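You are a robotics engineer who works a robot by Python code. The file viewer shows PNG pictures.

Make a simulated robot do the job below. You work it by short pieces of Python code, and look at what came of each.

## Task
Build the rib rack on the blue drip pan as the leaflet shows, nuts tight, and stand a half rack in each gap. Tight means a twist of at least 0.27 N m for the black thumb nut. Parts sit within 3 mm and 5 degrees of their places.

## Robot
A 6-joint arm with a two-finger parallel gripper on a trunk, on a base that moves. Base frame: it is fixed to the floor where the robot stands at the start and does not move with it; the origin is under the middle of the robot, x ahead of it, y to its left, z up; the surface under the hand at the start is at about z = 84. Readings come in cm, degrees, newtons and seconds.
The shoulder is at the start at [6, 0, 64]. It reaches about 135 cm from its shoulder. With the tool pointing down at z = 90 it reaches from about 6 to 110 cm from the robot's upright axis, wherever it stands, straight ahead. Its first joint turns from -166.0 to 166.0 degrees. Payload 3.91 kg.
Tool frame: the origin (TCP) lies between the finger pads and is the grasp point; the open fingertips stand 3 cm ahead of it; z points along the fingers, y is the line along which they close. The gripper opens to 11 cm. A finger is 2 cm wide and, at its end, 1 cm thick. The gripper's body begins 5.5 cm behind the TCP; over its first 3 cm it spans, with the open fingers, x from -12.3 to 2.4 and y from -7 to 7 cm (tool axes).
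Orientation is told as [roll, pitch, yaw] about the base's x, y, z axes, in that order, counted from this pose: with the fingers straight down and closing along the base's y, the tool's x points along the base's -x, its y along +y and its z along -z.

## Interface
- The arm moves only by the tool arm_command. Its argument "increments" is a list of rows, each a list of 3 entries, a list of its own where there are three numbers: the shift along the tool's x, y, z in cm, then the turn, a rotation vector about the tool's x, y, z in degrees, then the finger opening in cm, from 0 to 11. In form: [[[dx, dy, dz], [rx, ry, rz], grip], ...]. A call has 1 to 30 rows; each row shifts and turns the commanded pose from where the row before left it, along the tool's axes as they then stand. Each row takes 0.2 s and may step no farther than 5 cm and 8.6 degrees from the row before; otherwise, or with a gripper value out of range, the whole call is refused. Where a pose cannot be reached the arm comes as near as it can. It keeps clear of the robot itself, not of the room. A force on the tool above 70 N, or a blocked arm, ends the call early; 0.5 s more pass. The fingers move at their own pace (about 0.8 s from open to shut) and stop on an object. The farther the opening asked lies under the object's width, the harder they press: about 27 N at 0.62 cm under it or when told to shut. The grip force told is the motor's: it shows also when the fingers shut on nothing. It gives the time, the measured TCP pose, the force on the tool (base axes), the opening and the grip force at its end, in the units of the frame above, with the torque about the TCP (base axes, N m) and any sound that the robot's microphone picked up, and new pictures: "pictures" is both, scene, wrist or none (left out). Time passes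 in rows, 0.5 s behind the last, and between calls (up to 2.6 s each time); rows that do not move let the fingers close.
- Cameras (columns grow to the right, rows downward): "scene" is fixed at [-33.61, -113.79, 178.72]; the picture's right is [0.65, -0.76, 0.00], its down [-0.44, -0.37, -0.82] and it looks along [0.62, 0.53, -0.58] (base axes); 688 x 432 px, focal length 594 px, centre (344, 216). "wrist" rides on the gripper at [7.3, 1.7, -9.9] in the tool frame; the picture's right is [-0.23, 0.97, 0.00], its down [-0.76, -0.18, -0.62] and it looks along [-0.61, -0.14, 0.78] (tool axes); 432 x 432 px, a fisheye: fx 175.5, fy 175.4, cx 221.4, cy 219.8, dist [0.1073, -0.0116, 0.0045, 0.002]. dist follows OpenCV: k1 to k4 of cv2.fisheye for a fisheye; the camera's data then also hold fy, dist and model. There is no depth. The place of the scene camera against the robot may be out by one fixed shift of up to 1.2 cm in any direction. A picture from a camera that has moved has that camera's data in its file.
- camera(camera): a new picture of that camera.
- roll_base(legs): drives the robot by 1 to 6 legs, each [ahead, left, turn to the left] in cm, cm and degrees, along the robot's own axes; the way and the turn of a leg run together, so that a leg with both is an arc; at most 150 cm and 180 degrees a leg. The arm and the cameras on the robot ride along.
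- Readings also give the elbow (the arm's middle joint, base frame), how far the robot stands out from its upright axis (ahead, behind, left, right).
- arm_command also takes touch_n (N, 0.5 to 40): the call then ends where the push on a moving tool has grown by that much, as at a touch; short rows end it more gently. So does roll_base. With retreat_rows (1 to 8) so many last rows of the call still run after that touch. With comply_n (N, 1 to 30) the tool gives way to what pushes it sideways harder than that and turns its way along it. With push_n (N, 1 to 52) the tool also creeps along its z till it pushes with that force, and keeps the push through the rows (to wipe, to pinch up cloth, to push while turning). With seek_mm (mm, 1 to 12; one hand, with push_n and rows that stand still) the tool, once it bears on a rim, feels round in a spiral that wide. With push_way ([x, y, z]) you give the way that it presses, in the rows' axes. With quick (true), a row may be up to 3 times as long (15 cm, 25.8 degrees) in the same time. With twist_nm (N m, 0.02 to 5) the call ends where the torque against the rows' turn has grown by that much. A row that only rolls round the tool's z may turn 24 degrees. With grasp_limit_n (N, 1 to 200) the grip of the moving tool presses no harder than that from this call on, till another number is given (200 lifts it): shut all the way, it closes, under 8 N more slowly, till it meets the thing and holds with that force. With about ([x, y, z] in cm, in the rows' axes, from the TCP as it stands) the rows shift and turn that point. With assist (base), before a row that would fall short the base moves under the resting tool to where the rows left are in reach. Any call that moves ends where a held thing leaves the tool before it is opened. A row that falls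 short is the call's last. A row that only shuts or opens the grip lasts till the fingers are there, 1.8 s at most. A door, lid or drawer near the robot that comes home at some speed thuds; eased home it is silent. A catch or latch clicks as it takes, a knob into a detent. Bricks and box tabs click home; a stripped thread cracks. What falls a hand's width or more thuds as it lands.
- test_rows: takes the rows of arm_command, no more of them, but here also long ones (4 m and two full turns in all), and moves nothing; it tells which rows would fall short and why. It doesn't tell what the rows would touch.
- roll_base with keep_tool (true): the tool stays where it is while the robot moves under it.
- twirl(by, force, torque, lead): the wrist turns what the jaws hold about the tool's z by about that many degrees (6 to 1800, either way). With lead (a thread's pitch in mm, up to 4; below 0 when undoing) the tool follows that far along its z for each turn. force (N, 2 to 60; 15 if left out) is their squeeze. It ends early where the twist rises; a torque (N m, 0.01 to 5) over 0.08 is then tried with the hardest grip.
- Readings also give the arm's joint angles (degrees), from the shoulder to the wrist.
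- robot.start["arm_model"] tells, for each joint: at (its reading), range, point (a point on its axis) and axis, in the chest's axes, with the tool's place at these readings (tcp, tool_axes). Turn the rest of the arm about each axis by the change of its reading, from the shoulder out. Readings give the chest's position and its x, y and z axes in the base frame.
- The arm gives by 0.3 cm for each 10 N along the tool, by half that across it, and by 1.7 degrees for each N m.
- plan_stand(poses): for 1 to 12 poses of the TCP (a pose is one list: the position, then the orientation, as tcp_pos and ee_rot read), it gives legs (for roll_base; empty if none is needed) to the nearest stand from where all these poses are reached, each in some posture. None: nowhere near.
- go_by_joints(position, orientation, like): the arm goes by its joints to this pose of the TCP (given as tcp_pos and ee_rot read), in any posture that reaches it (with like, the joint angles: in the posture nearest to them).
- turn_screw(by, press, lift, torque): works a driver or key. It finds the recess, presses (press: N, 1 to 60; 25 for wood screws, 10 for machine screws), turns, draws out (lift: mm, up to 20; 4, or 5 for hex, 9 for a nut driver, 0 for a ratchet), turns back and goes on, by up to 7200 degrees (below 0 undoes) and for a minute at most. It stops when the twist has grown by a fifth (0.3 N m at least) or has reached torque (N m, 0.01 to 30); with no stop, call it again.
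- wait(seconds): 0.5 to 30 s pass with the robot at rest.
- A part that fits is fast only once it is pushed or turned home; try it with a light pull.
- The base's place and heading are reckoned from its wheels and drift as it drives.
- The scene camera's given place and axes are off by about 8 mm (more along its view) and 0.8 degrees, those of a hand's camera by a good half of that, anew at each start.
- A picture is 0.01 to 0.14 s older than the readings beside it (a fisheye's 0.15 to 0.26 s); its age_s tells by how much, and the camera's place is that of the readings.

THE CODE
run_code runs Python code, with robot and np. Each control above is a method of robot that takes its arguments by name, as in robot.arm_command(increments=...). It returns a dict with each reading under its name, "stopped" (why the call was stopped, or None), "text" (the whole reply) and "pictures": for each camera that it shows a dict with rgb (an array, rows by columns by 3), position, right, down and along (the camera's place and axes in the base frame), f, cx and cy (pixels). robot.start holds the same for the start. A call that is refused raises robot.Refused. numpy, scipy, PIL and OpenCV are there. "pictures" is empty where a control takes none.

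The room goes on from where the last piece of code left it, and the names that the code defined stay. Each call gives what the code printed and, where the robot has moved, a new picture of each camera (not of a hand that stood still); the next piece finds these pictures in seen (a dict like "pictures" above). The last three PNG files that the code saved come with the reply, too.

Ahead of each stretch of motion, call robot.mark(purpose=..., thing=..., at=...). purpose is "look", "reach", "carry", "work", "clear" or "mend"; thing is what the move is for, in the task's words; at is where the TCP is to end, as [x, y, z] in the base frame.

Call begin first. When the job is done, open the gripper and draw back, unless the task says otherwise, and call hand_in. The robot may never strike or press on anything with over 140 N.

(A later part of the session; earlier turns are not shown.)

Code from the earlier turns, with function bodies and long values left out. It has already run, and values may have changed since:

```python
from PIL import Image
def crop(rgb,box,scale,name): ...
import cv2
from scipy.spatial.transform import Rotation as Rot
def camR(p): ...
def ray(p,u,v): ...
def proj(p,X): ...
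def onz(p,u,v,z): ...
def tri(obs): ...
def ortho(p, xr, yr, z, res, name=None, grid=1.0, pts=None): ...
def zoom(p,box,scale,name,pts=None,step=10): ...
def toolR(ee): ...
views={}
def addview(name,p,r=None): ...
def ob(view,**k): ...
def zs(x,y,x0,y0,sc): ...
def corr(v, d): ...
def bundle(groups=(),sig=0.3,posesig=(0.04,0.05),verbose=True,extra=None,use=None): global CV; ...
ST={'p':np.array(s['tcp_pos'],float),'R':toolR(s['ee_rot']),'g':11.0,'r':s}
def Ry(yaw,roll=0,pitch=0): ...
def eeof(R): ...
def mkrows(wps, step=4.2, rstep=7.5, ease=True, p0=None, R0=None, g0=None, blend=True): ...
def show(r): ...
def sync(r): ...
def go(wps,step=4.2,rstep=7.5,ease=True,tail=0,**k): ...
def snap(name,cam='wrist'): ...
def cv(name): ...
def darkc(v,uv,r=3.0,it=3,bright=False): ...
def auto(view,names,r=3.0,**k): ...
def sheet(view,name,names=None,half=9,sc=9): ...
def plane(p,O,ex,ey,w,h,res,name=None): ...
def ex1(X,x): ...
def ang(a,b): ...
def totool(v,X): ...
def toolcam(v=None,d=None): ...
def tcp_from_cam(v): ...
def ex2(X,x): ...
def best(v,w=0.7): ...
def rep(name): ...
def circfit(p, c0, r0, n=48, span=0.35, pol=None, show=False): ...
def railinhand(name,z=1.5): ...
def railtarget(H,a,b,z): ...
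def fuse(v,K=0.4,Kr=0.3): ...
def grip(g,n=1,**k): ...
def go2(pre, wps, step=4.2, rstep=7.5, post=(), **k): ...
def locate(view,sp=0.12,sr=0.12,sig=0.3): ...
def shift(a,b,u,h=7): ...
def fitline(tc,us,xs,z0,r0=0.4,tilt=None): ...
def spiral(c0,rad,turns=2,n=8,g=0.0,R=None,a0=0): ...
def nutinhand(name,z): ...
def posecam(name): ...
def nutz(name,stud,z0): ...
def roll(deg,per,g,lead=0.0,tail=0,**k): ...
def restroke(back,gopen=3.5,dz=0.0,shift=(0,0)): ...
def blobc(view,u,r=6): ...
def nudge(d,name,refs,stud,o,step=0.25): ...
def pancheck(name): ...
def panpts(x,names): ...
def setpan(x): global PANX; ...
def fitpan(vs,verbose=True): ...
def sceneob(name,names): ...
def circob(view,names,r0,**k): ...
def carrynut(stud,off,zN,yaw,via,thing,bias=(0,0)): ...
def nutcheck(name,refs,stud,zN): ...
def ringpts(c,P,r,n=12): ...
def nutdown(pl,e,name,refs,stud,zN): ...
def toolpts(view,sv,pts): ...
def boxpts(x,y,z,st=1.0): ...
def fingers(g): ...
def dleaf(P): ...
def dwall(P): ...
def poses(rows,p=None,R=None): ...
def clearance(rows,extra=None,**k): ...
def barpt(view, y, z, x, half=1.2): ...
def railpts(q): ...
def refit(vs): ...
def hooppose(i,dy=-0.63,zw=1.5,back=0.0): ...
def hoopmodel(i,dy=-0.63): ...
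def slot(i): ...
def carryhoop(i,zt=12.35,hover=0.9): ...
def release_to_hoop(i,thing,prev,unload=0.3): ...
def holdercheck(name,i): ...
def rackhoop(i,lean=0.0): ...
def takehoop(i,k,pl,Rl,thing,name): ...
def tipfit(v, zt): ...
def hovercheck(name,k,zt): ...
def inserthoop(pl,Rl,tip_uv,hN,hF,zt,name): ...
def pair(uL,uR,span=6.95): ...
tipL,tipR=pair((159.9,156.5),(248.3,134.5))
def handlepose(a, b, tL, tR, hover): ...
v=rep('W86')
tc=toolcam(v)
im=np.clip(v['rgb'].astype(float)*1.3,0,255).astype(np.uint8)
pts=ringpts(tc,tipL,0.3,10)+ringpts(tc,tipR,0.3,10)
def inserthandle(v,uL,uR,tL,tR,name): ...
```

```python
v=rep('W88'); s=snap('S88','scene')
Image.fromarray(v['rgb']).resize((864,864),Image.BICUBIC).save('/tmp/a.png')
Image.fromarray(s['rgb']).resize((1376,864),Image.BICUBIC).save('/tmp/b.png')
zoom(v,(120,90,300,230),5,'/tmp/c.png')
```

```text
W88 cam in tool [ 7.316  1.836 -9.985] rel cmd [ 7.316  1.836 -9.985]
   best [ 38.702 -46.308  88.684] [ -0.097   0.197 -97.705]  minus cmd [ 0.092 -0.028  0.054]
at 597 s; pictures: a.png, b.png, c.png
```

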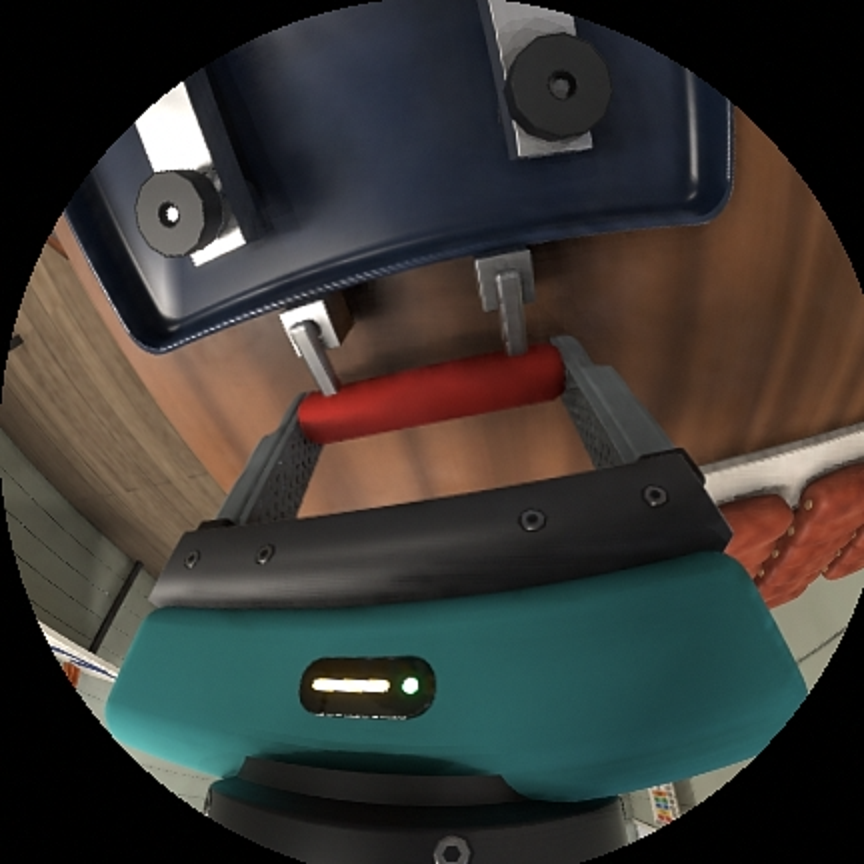

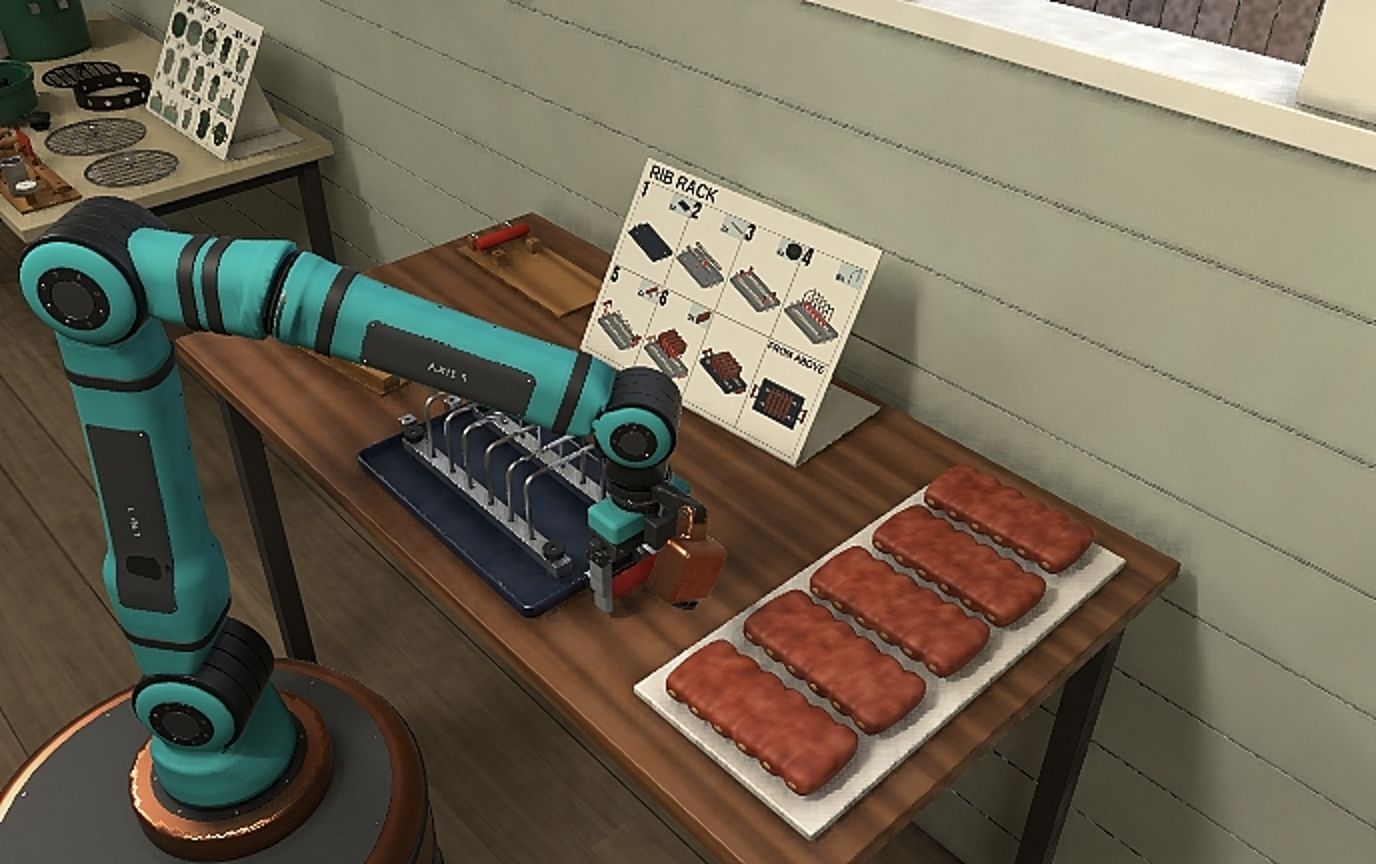

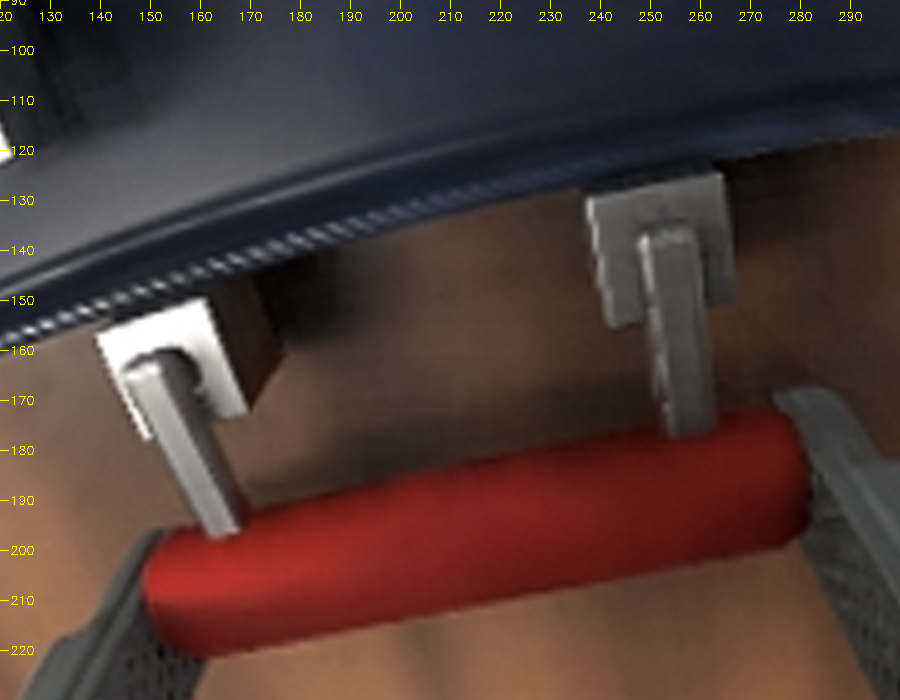

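```python
print(list(views.keys())[-12:])
ims=[]
for n in ['W85','W86','W88']:
    zoom(views[n],(130,110,290,210),6,'/tmp/t.png'); ims.append(np.array(Image.open('/tmp/t.png')))
Image.fromarray(np.vstack(ims)).save('/tmp/a.png')
print(pair((148.5,162.5),(253.5,136.5)))
print(tipL,tipR)
```

```text
['W80', 'S80', 'W81', 'W82', 'W83', 'W84', 'W85', 'S85', 'W86', 'W87', 'W88', 'S88']
(array([ 4.29 , -3.424,  1.14 ]), array([4.236, 3.524, 1.14 ]))
[ 3.924 -3.484  3.46 ] [3.893 3.465 3.46 ]
at 597 s; pictures: t.png, a.png
```

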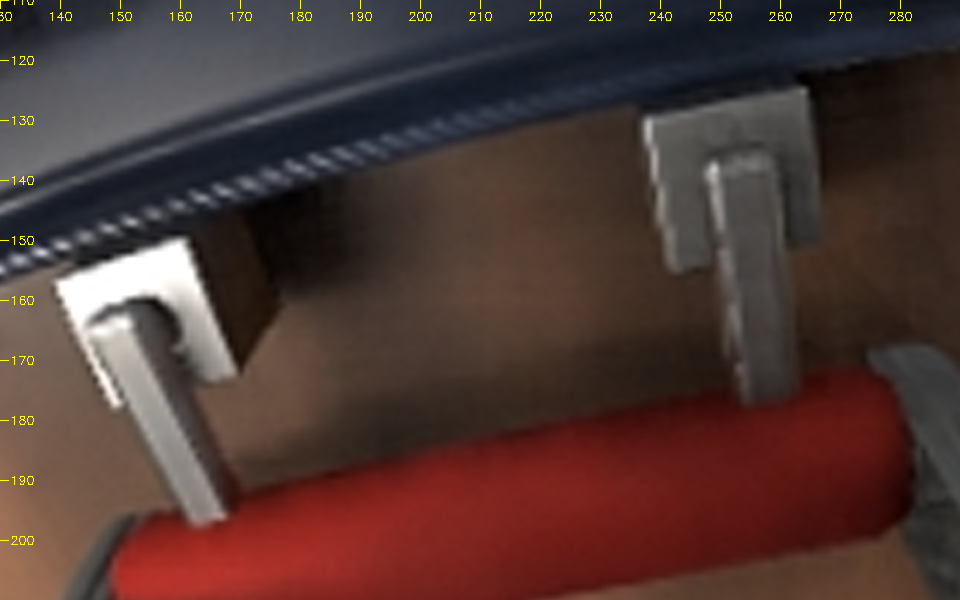

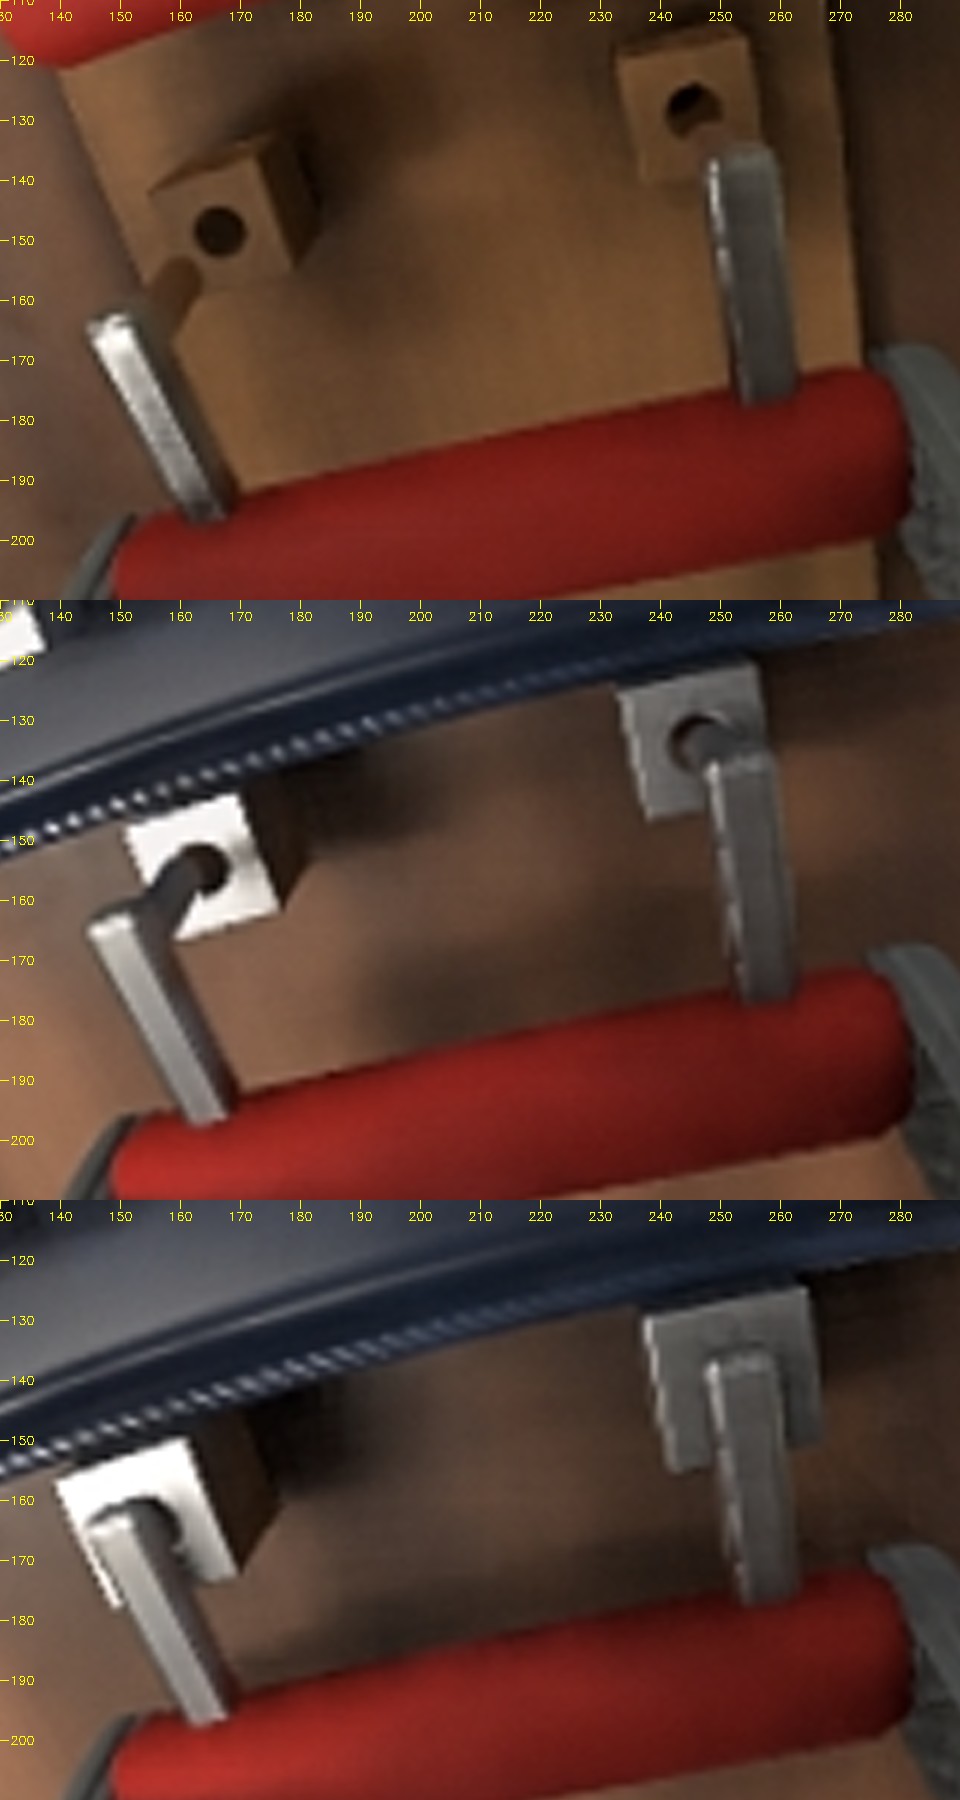

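```python
p,R=best(views['W88']); ST['p'],ST['R']=p.copy(),R.copy()
R2=Rot.from_euler('z',-0.2,degrees=True).as_matrix()@R
m=np.array([3.9,0,0]); q=p+R@m-R2@m
robot.mark(purpose='work',thing='red handle',at=(q+[0,0,-0.45]).tolist())
r=go([(q+[0,0,-0.7],R2,0.0)],step=0.1,ease=False,touch_n=12,tail=2)
```

```text
t 598.9 tcp [38.69, -46.34, 88.59] rot [-0.1, 0.5, -97.8] F [-1.0, 0.7, 2.1] T [-0.06, -0.04, -0.03] gap 9.93 gf 26.7 stop stopped in row 9: the force on the tool changed by as much as was asked; the commanded pose now lies on the row's line, as far along as the tool got
   > joints allow a turn about the tool's z of: [130.0, -210.0]
   > stopped in row 9: the force on the tool changed by as much as was asked; the commanded pose now lies on the row's line, as far along as the tool got
at 599 s; pictures: scene, wrist
```

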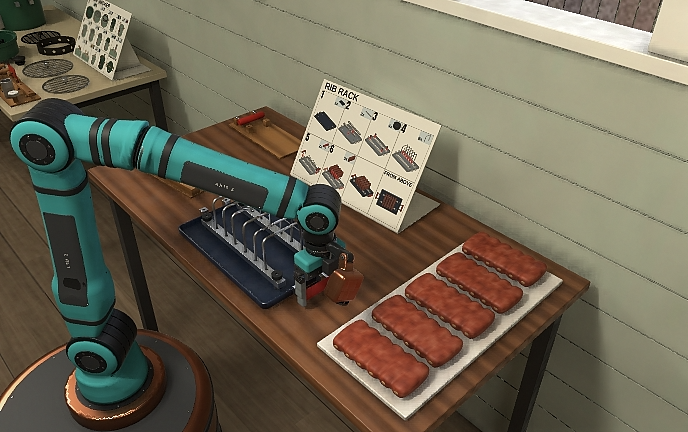

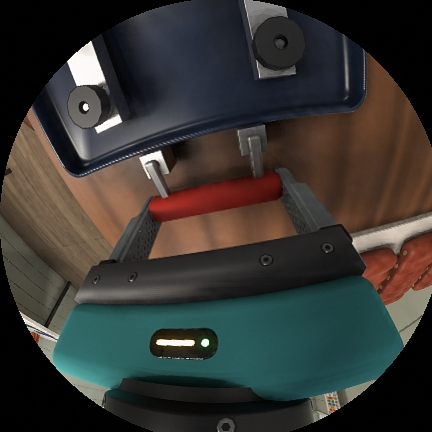

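```python
v=rep('W89')
ims=[]
for n in ['W83','W84','W89']:
    print(n,best(views[n])[0])
    zoom(views[n],(130,100,290,200),6,'/tmp/t.png'); ims.append(np.array(Image.open('/tmp/t.png')))
Image.fromarray(np.vstack(ims)).save('/tmp/a.png')
Image.fromarray(np.hstack([cv2.resize(views[n]['rgb'],(864,864),interpolation=cv2.INTER_CUBIC) for n in ['W82','W84']])).save('/tmp/b.png')
```

```text
W89 cam in tool [ 7.413  1.745 -9.779] rel cmd [ 7.413  1.745 -9.779]
   best [ 38.732 -46.285  88.495] [ -0.075   0.458 -97.799]  minus cmd [ 0.042  0.055 -0.095]
W83 [85.497 20.845 88.669]
W84 [85.534 20.866 88.553]
W89 [ 38.732 -46.285  88.495]
at 599 s; pictures: t.png, a.png, b.png
```

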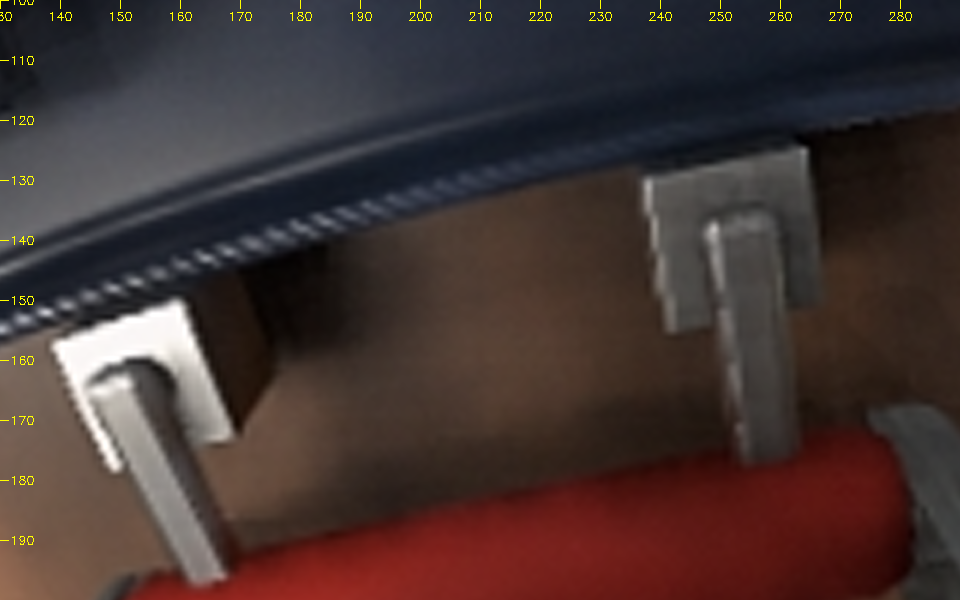

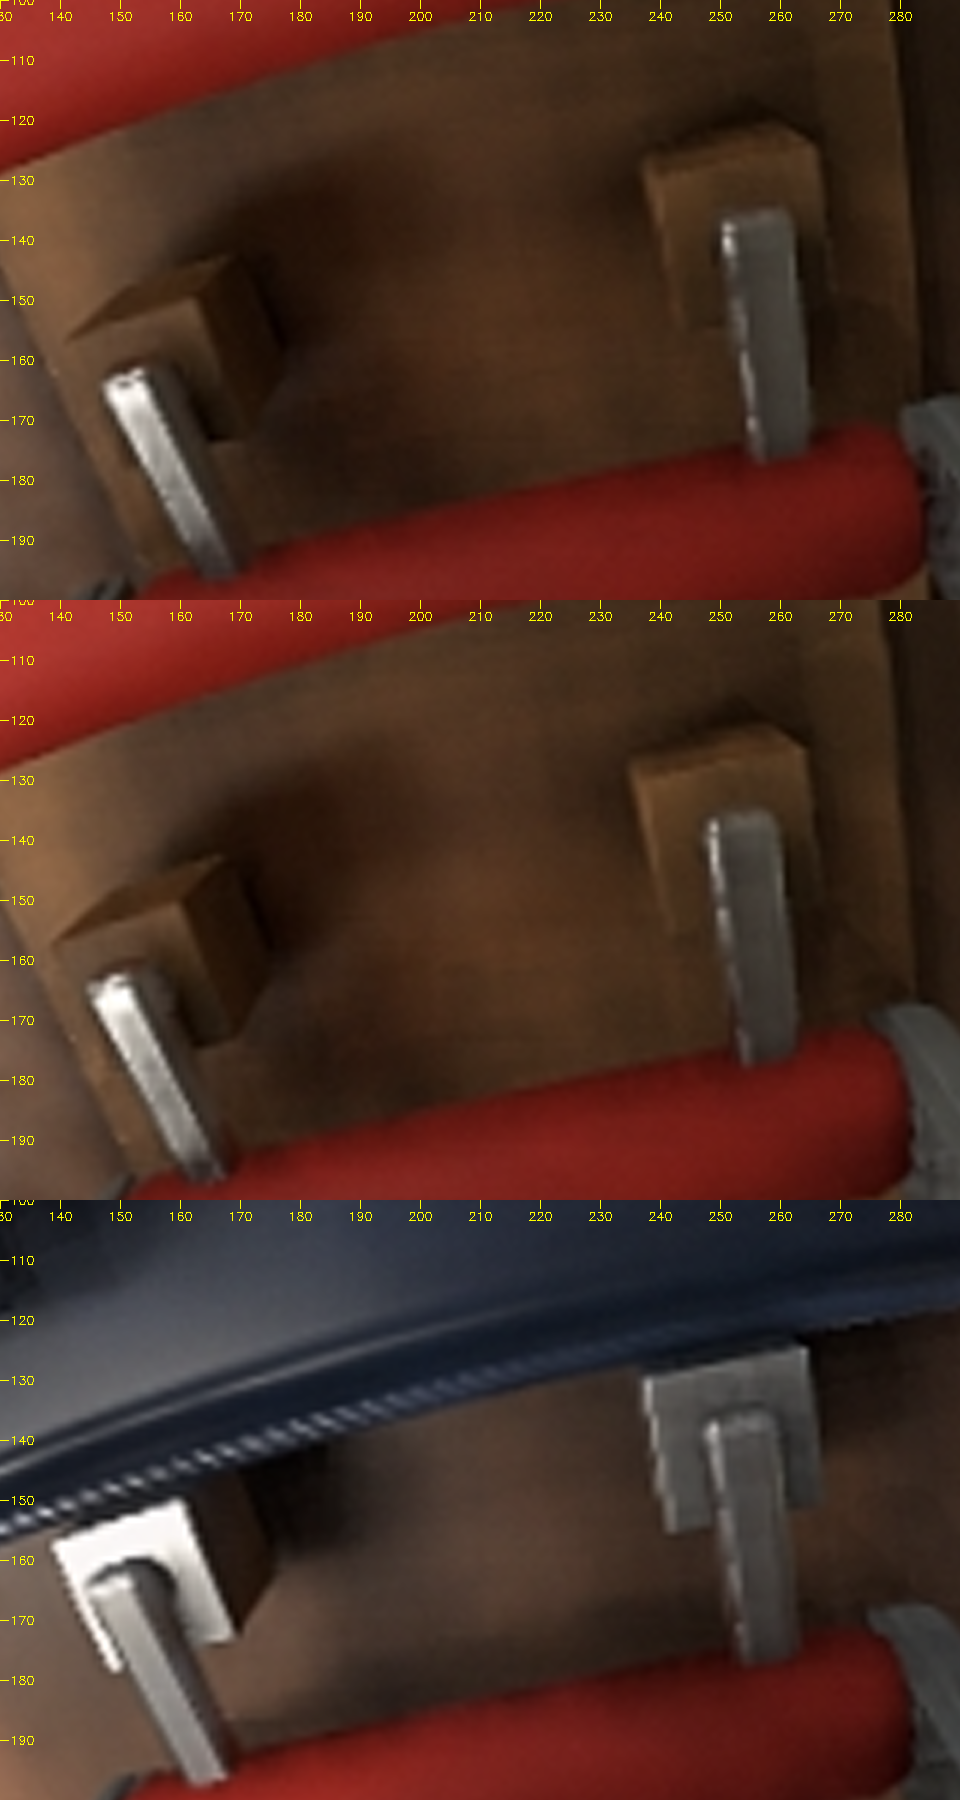

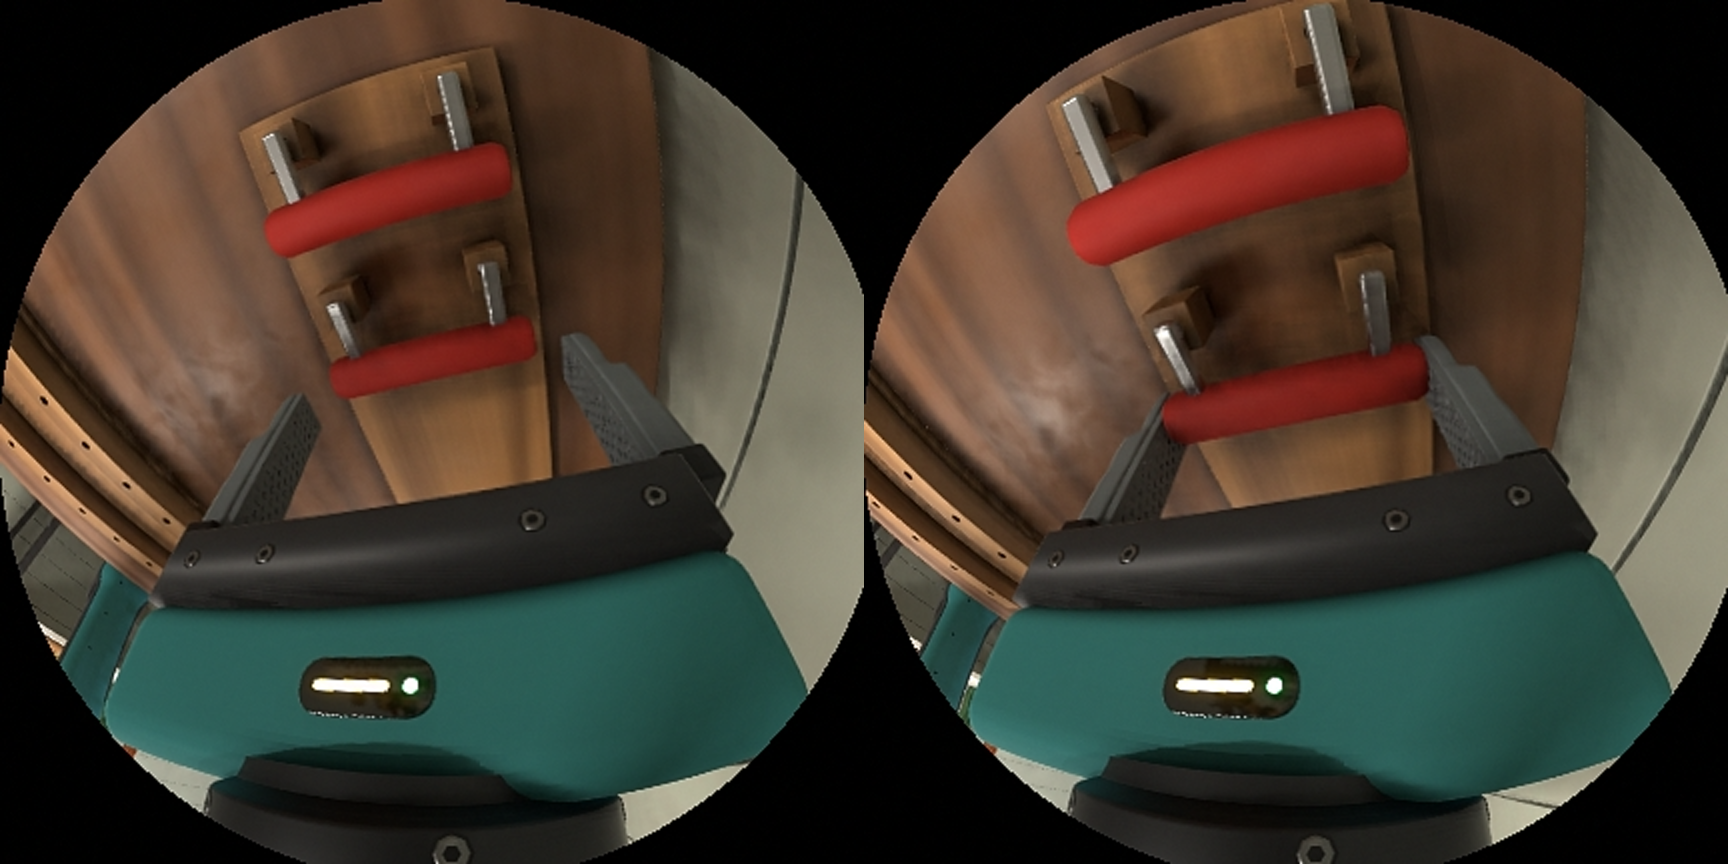

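```python
p,R=best(views['W89']); ST['p']=(p+ST['p'])/2
R2=Ry(-98.4); H2=np.array([86.9,28.55,93.0])
wps=[(ST['p']+[0,0,5],None,11),(ST['p']+[2,5,13],Ry(-98),11),(np.array([58,8,102.5]),R2,11),(H2+[-4,-2,5],R2,11),(H2,R2,11)]
rows,_,_,_=mkrows(wps,4.6,g0=11); clearance(rows,g0=11)
```

```text
Traceback (most recent call last):
  File "code139", line 5, in <module>
    rows,_,_,_=mkrows(wps,4.6,g0=11); clearance(rows,g0=11)
                                      ~~~~~~~~~^^^^^^^^^^^^
  File "code84", line 20, in clearance
    for p,R,g in poses(rows,**k):
                 ~~~~~^^^^^^^^^^
TypeError: poses() got an unexpected keyword argument 'g0'
at 599 s; pictures: none, as the robot has not moved
```

```python
clearance(rows)
print(len(rows))
```

```text
rows 24 min leaflet 11.5 (row 19) wall 5.8 lowest 87.8
24
at 599 s; pictures: none, as the robot has not moved
```

```python
robot.mark(purpose='clear',thing='red handle',at=(ST['p']+[0,0,5]).tolist())
r=go2([11,11],wps[:1],step=3.0,rstep=7.5,post=[])
robot.mark(purpose='reach',thing='second red handle',at=H2.tolist())
r=go(wps[1:],step=4.6,tail=1)
```

```text
t 600.8 tcp [38.67, -46.46, 93.58] rot [-0.2, 0.5, -97.8] F [-0.4, 0.8, -0.4] T [0.01, 0.04, -0.01] gap 11.02 gf 0.0 stop None
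   > joints allow a turn about the tool's z of: [130.0, -210.0]
t 606.8 tcp [86.91, 28.86, 93.12] rot [0.3, -0.2, -98.3] F [-0.4, -0.2, -1.4] T [0.03, 0.0, 0.0] gap 11.02 gf 0.0 stop None
   > joints allow a turn about the tool's z of: [50.0, -290.0]
   err [0.01 0.31 0.12] [-0.241 -0.268  0.101] joints [-19.7, 26.2, 0.0, 69.8, -0.3, 83.6, 118.1]
at 607 s; pictures: scene, wrist
```

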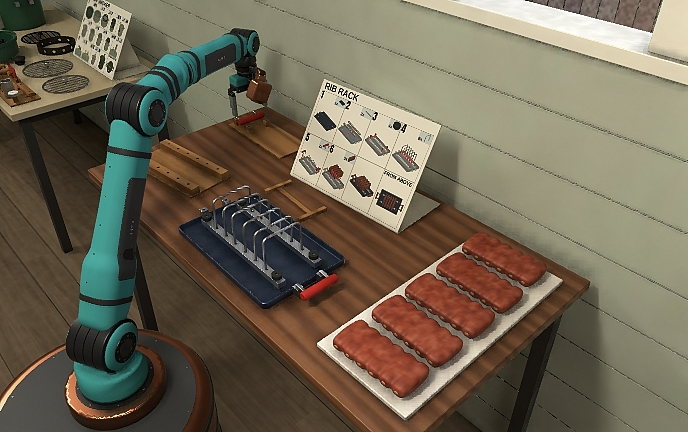

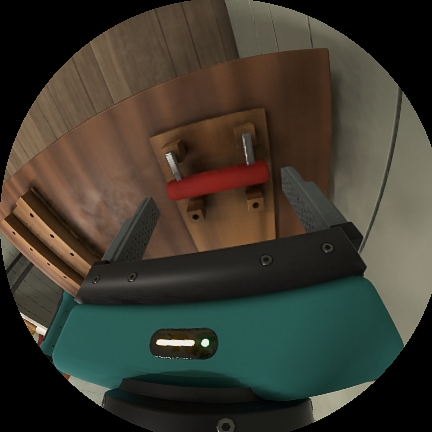

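```python
v=rep('W90'); s=snap('S90','scene')
ims=[]
for n in ['W82','W90']:
    print(n,best(views[n])[0],eeof(best(views[n])[1]))
    zoom(views[n],(140,110,300,220),6,'/tmp/t.png'); ims.append(np.array(Image.open('/tmp/t.png')))
Image.fromarray(np.vstack(ims)).save('/tmp/a.png')
zoom(s,(270,250,360,320),10,'/tmp/t.png')
```

```text
W90 cam in tool [ 7.242  1.577 -9.857] rel cmd [ 7.587  1.477 -9.96 ]
   best [86.81  28.824 93.074] [  0.269  -0.172 -98.345]  minus cmd [-0.09   0.274  0.074]
W82 [85.928 21.313 93.03 ] [  0.114   0.05  -99.02 ]
W90 [86.81  28.824 93.074] [  0.269  -0.172 -98.345]
at 607 s; pictures: a.png, t.png
```

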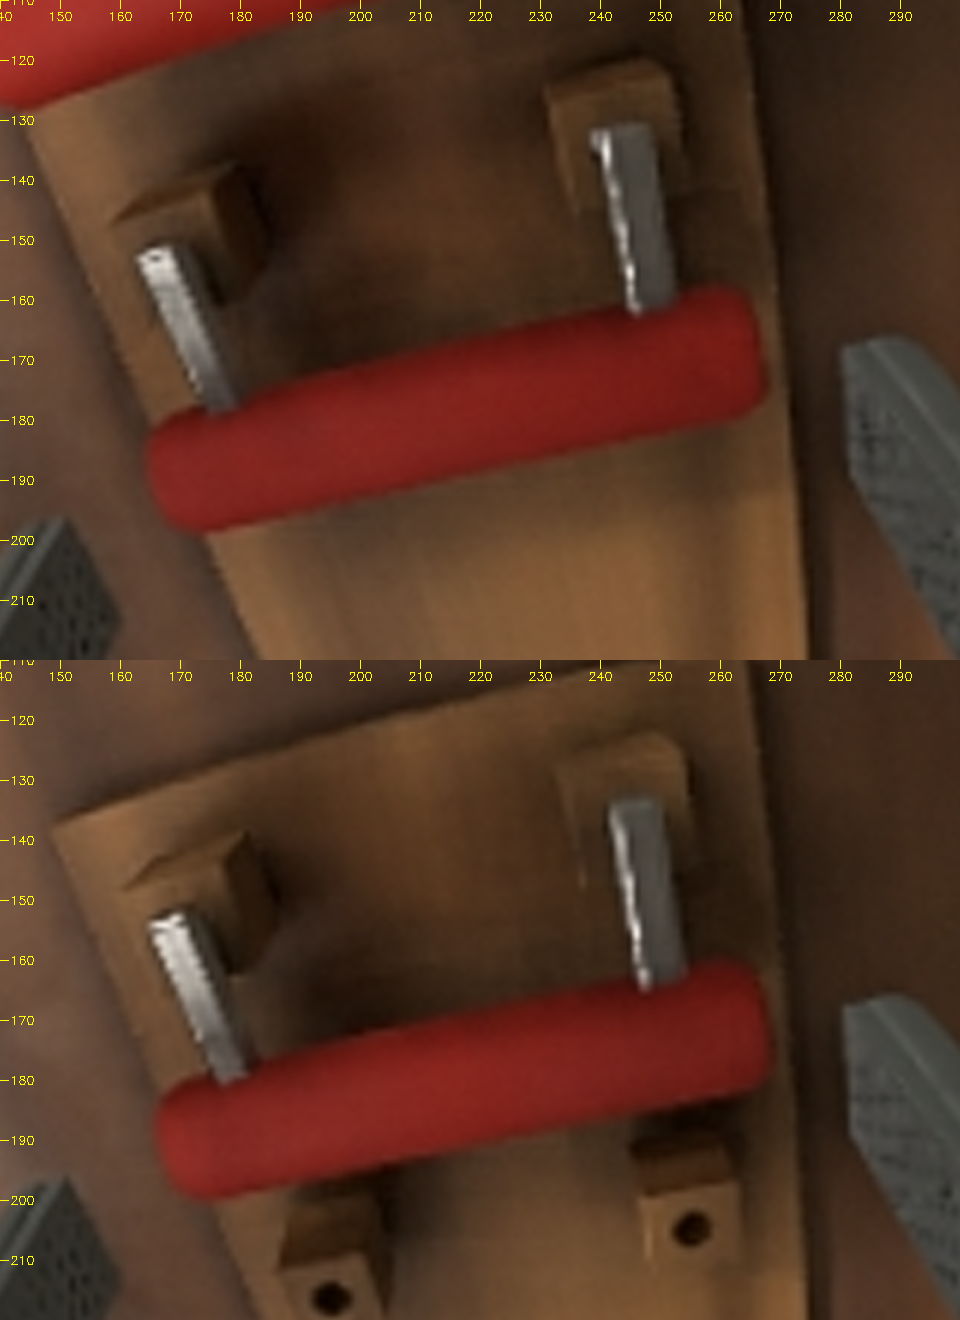

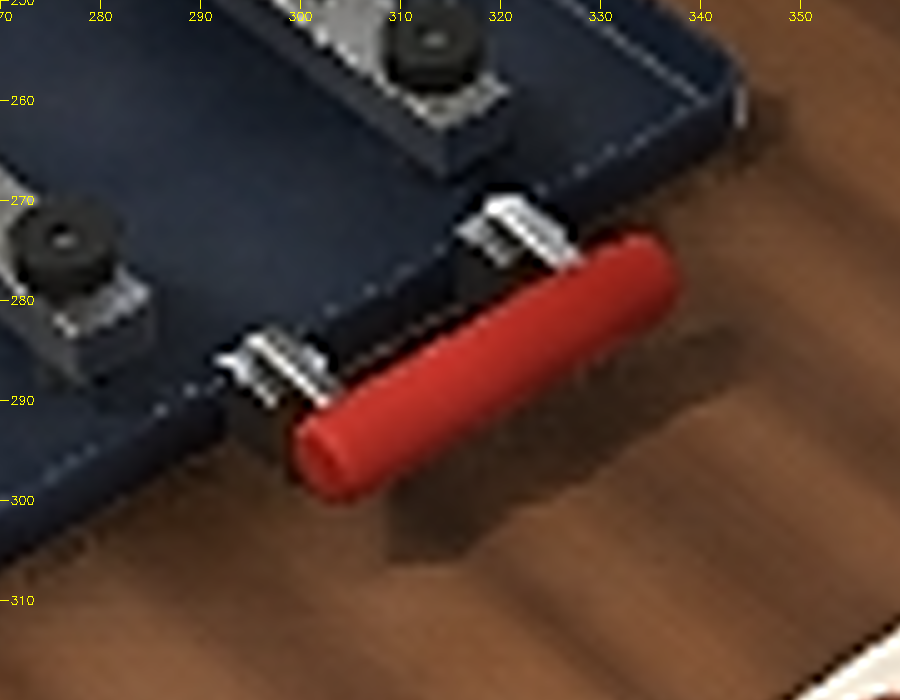

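```python
p,R=best(views['W90'])
a,b=pair((167.7,153),(245.3,133.5)); print(a,b)
a0,b0=pair((165.7,151.8),(243,131.5)); print('first',a0,b0, best(views['W82'])[0]+best(views['W82'])[1]@((a0+b0)/2), best(views['W84'])[0]+best(views['W84'])[1]@np.array([4.26,0.05,1.14]))
z=p[2]-(88.6-1.14); a,b=onz(tc,167.7,153,z),onz(tc,245.3,133.5,z); print(z,a,b)
A,B=p+R@a,p+R@b; print(A,B,np.degrees(np.arctan2(*(B-A)[[1,0]])))
R2=Ry(np.degrees(np.arctan2(*(B-A)[[1,0]]))-90-0.4)
print((A+B)/2-R2@np.array([4.26,0.05,1.14]))
```

```text
[ 3.571 -3.517  5.47 ] [3.572 3.433 5.47 ]
first [ 3.717 -3.671  5.52 ] [3.766 3.278 5.52 ] [86.332 25.042 87.513] [86.205 25.069 87.399]
5.613884455305822 [ 3.54  -3.571  5.614] [3.541 3.445 5.614]
[83.815 32.824 87.433] [90.756 31.806 87.466] -8.340822448433926
[86.589 28.112 88.589]
at 607 s; pictures: none, as the robot has not moved
```

```python
ST['p']=ST['p']+0.6*(p-ST['p'])
R2=Ry(-98.4); G2=(A+B)/2-R2@np.array([4.26,0.0,1.14]); G2[2]=88.6; print(G2)
robot.mark(purpose='reach',thing='second red handle',at=G2.tolist())
r=go([(G2+[0,0,2.9],R2,11),(G2,R2,11)],step=0.5,ease=False,touch_n=4,tail=1)
```

```text
[86.663 28.101 88.6  ]
t 609.4 tcp [86.59, 27.94, 88.62] rot [0.3, -0.2, -98.3] F [0.3, -0.1, -0.5] T [-0.04, -0.01, 0.04] gap 11.02 gf 0.0 stop None
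   > joints allow a turn about the tool's z of: [50.0, -290.0]
   err [-0.073 -0.161  0.02 ] [-0.241 -0.268  0.101] joints [-19.2, 25.9, 0.0, 74.9, -0.3, 78.8, 117.6]
at 609 s; pictures: scene, wrist
```

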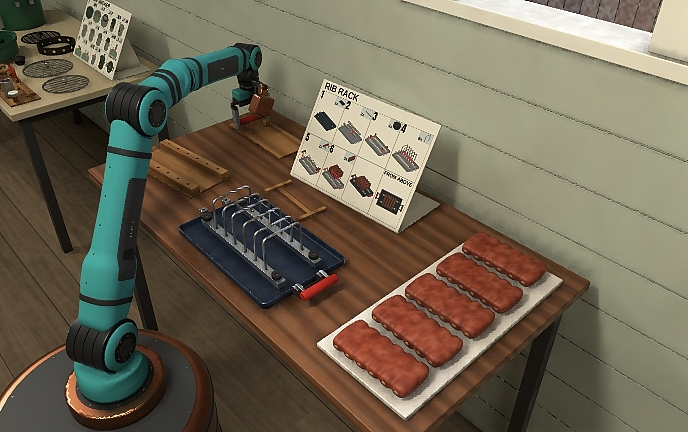

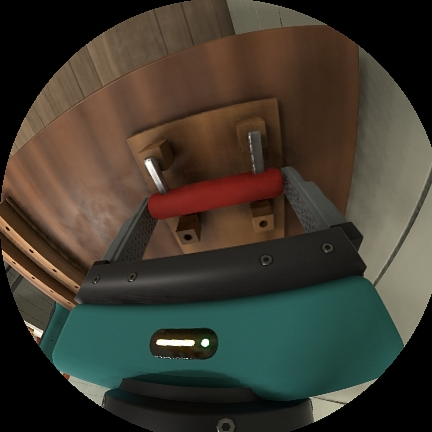

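```python
v=rep('W91'); zoom(v,(130,100,300,230),6,'/tmp/t.png')
```

```text
W91 cam in tool [ 7.389  1.818 -9.806] rel cmd [ 7.256  1.705 -9.81 ]
   best [86.667 27.98  88.541] [  0.269  -0.193 -98.404]  minus cmd [ 0.003 -0.121 -0.059]
at 609 s; pictures: t.png
```

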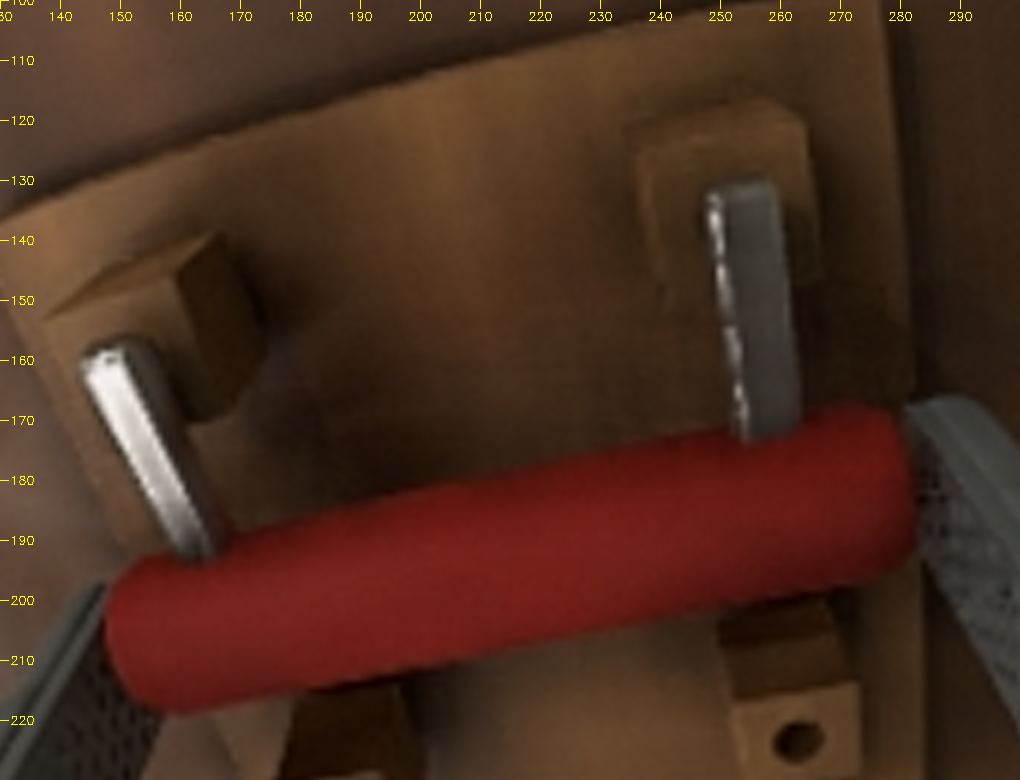

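```python
r=grip(0.0,2)
ST['p']=ST['p']+[0,-0.06,0]
robot.mark(purpose='carry',thing='second red handle',at=(ST['p']+[0,0,4]).tolist())
r=go([(ST['p']+[0,0,4],None,0.0)],step=1.0,tail=1)
```

```text
t 610.6 tcp [86.62, 27.99, 88.61] rot [0.2, -0.3, -98.3] F [-0.4, -2.0, 0.9] T [0.03, -0.02, 0.02] gap 9.91 gf 27.1 stop None
   > mean force: [-0.21, -0.09, 0.36]
   > joints allow a turn about the tool's z of: [50.0, -290.0]
t 612.1 tcp [86.57, 28.02, 92.4] rot [0.0, -0.3, -98.4] F [1.6, -0.4, -0.6] T [-0.04, -0.01, -0.03] gap 9.91 gf 26.7 stop None
   > joints allow a turn about the tool's z of: [50.0, -290.0]
   err [-0.093 -0.021 -0.2  ] [-0.297  0.044 -0.   ] joints [-19.3, 25.7, 0.0, 71.0, -0.4, 83.0, 117.7]
at 612 s; pictures: scene, wrist
```

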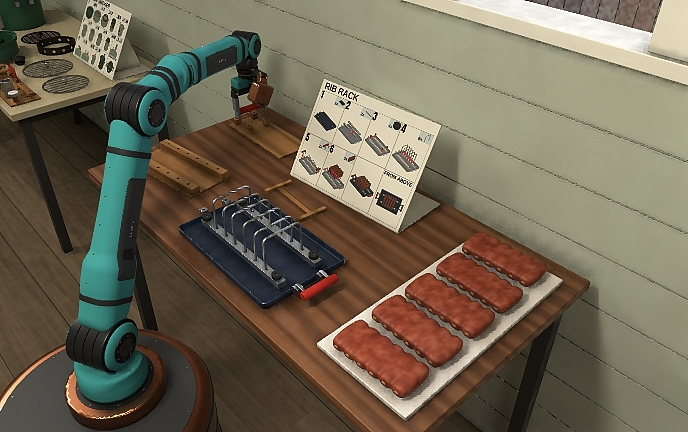

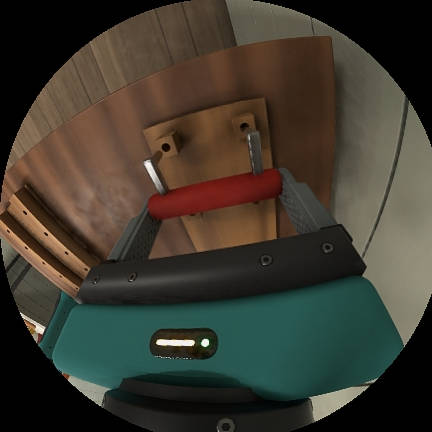

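```python
v=rep('W92'); 
ims=[]
for n in ['W85','W92']:
    zoom(views[n],(130,110,290,200),7,'/tmp/t.png'); ims.append(np.array(Image.open('/tmp/t.png')))
Image.fromarray(np.vstack(ims)).save('/tmp/t.png')
```

```text
W92 cam in tool [  7.346   1.707 -10.019] rel cmd [ 7.365  1.618 -9.78 ]
   best [86.582 28.033 92.471] [  0.074  -0.343 -98.447]  minus cmd [-0.081 -0.008 -0.129]
at 612 s; pictures: t.png
```

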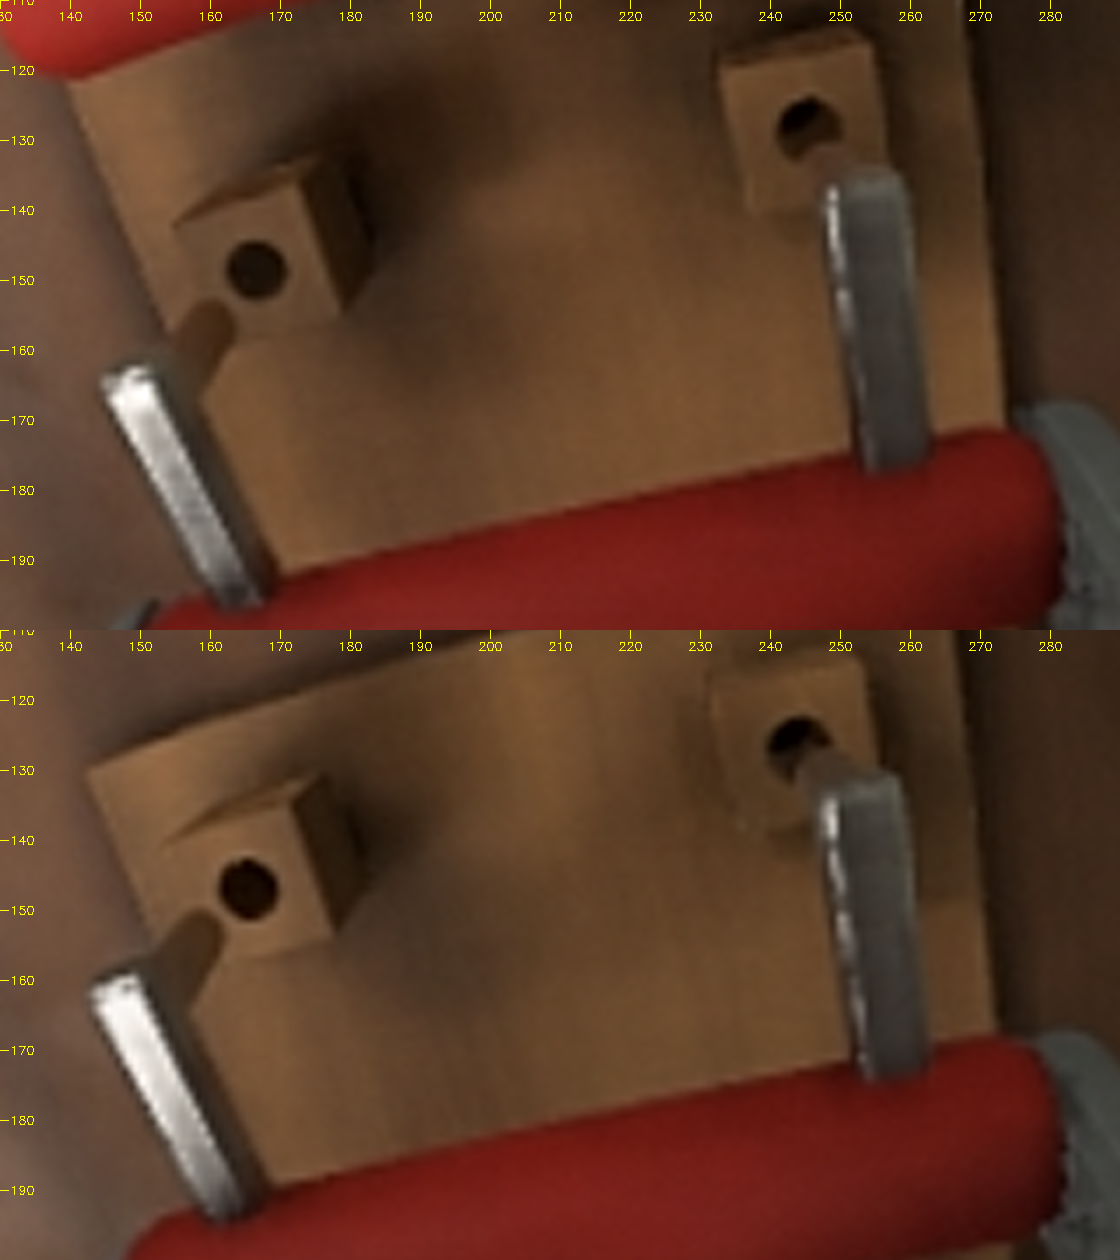

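```python
tipL,tipR=pair((158.7,153.6),(247.8,131.3)); print(tipL,tipR)
q,Rq=handlepose('kLf','kLn',tipL,tipR,0.8); print(q,eeof(Rq))
p0=ST['p']
wps=[(p0+[-5,-1,2.5],Ry(-92),0.0),(np.array([66,20,97]),Ry(-25),0.0),(np.array([51,8,96]),Ry(50),0.0),(q+[0.3,0.6,2.5],Rq,0.0),(q,Rq,0.0)]
rows,_,_,_=mkrows(wps,4.2,8.0); clearance(rows,extra=np.array([tipL,tipR])); print(robot.test_rows(increments=rows)['text'][:400])
```

```text
[ 4.174 -3.481  3.45 ] [4.134 3.468 3.45 ]
[45.508  1.963 90.965] [ 0.     0.    82.043]
rows 25 min leaflet 12.4 (row 5) wall 7.7 lowest 87.5
every row is in reach
at 612 s; pictures: scene, wrist
```

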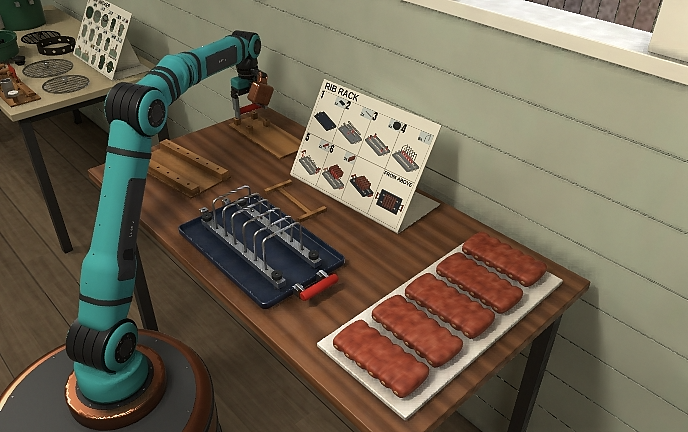

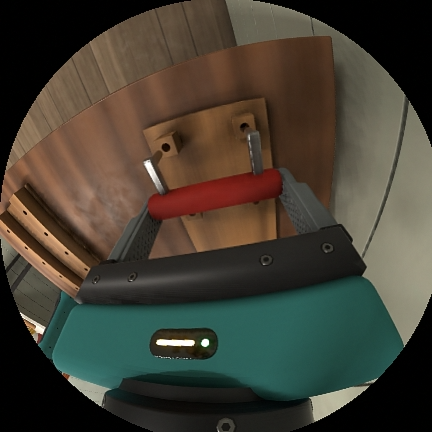

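```python
robot.mark(purpose='carry',thing='second red handle',at=q.tolist())
r=go(wps,4.2,8.0,tail=2)
```

```text
t 618.3 tcp [45.52, 1.59, 90.77] rot [-0.1, 0.0, 82.1] F [-0.5, -0.5, -1.5] T [-0.01, 0.03, 0.02] gap 9.91 gf 26.6 stop None
   > mean force: [-0.24, 0.0, -0.62]
   > joints allow a turn about the tool's z of: [250.0, -90.0]
   err [ 0.012 -0.373 -0.195] [-0.014 -0.099  0.057] joints [-2.3, -18.7, 0.0, 124.3, 0.0, 74.2, -79.9]
at 618 s; pictures: scene, wrist
```

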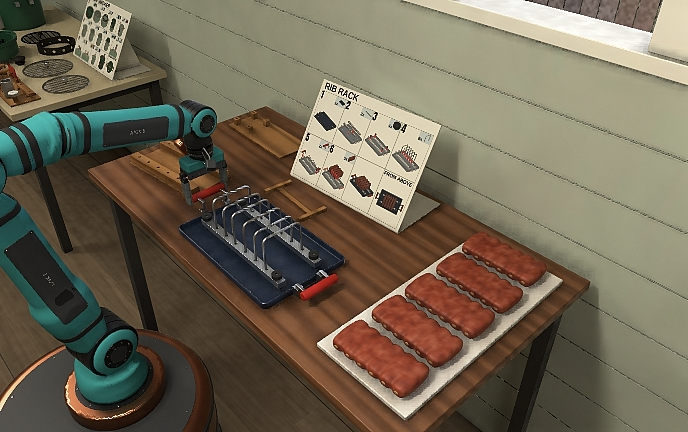

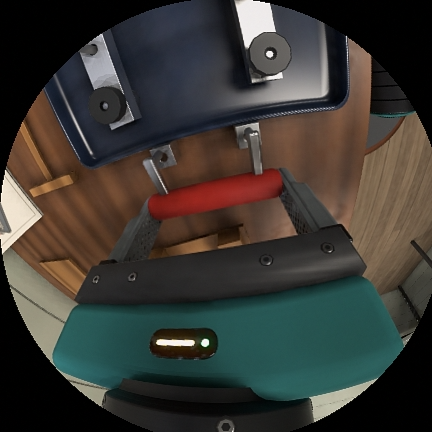

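```python
v=rep('W93'); zoom(v,(135,110,285,190),8,'/tmp/t.png')
```

```text
W93 cam in tool [ 7.219  1.808 -9.903] rel cmd [ 7.589  1.755 -9.705]
   best [45.46   1.676 90.763] [-0.136 -0.052 82.1  ]  minus cmd [-0.048 -0.287 -0.201]
at 618 s; pictures: t.png
```

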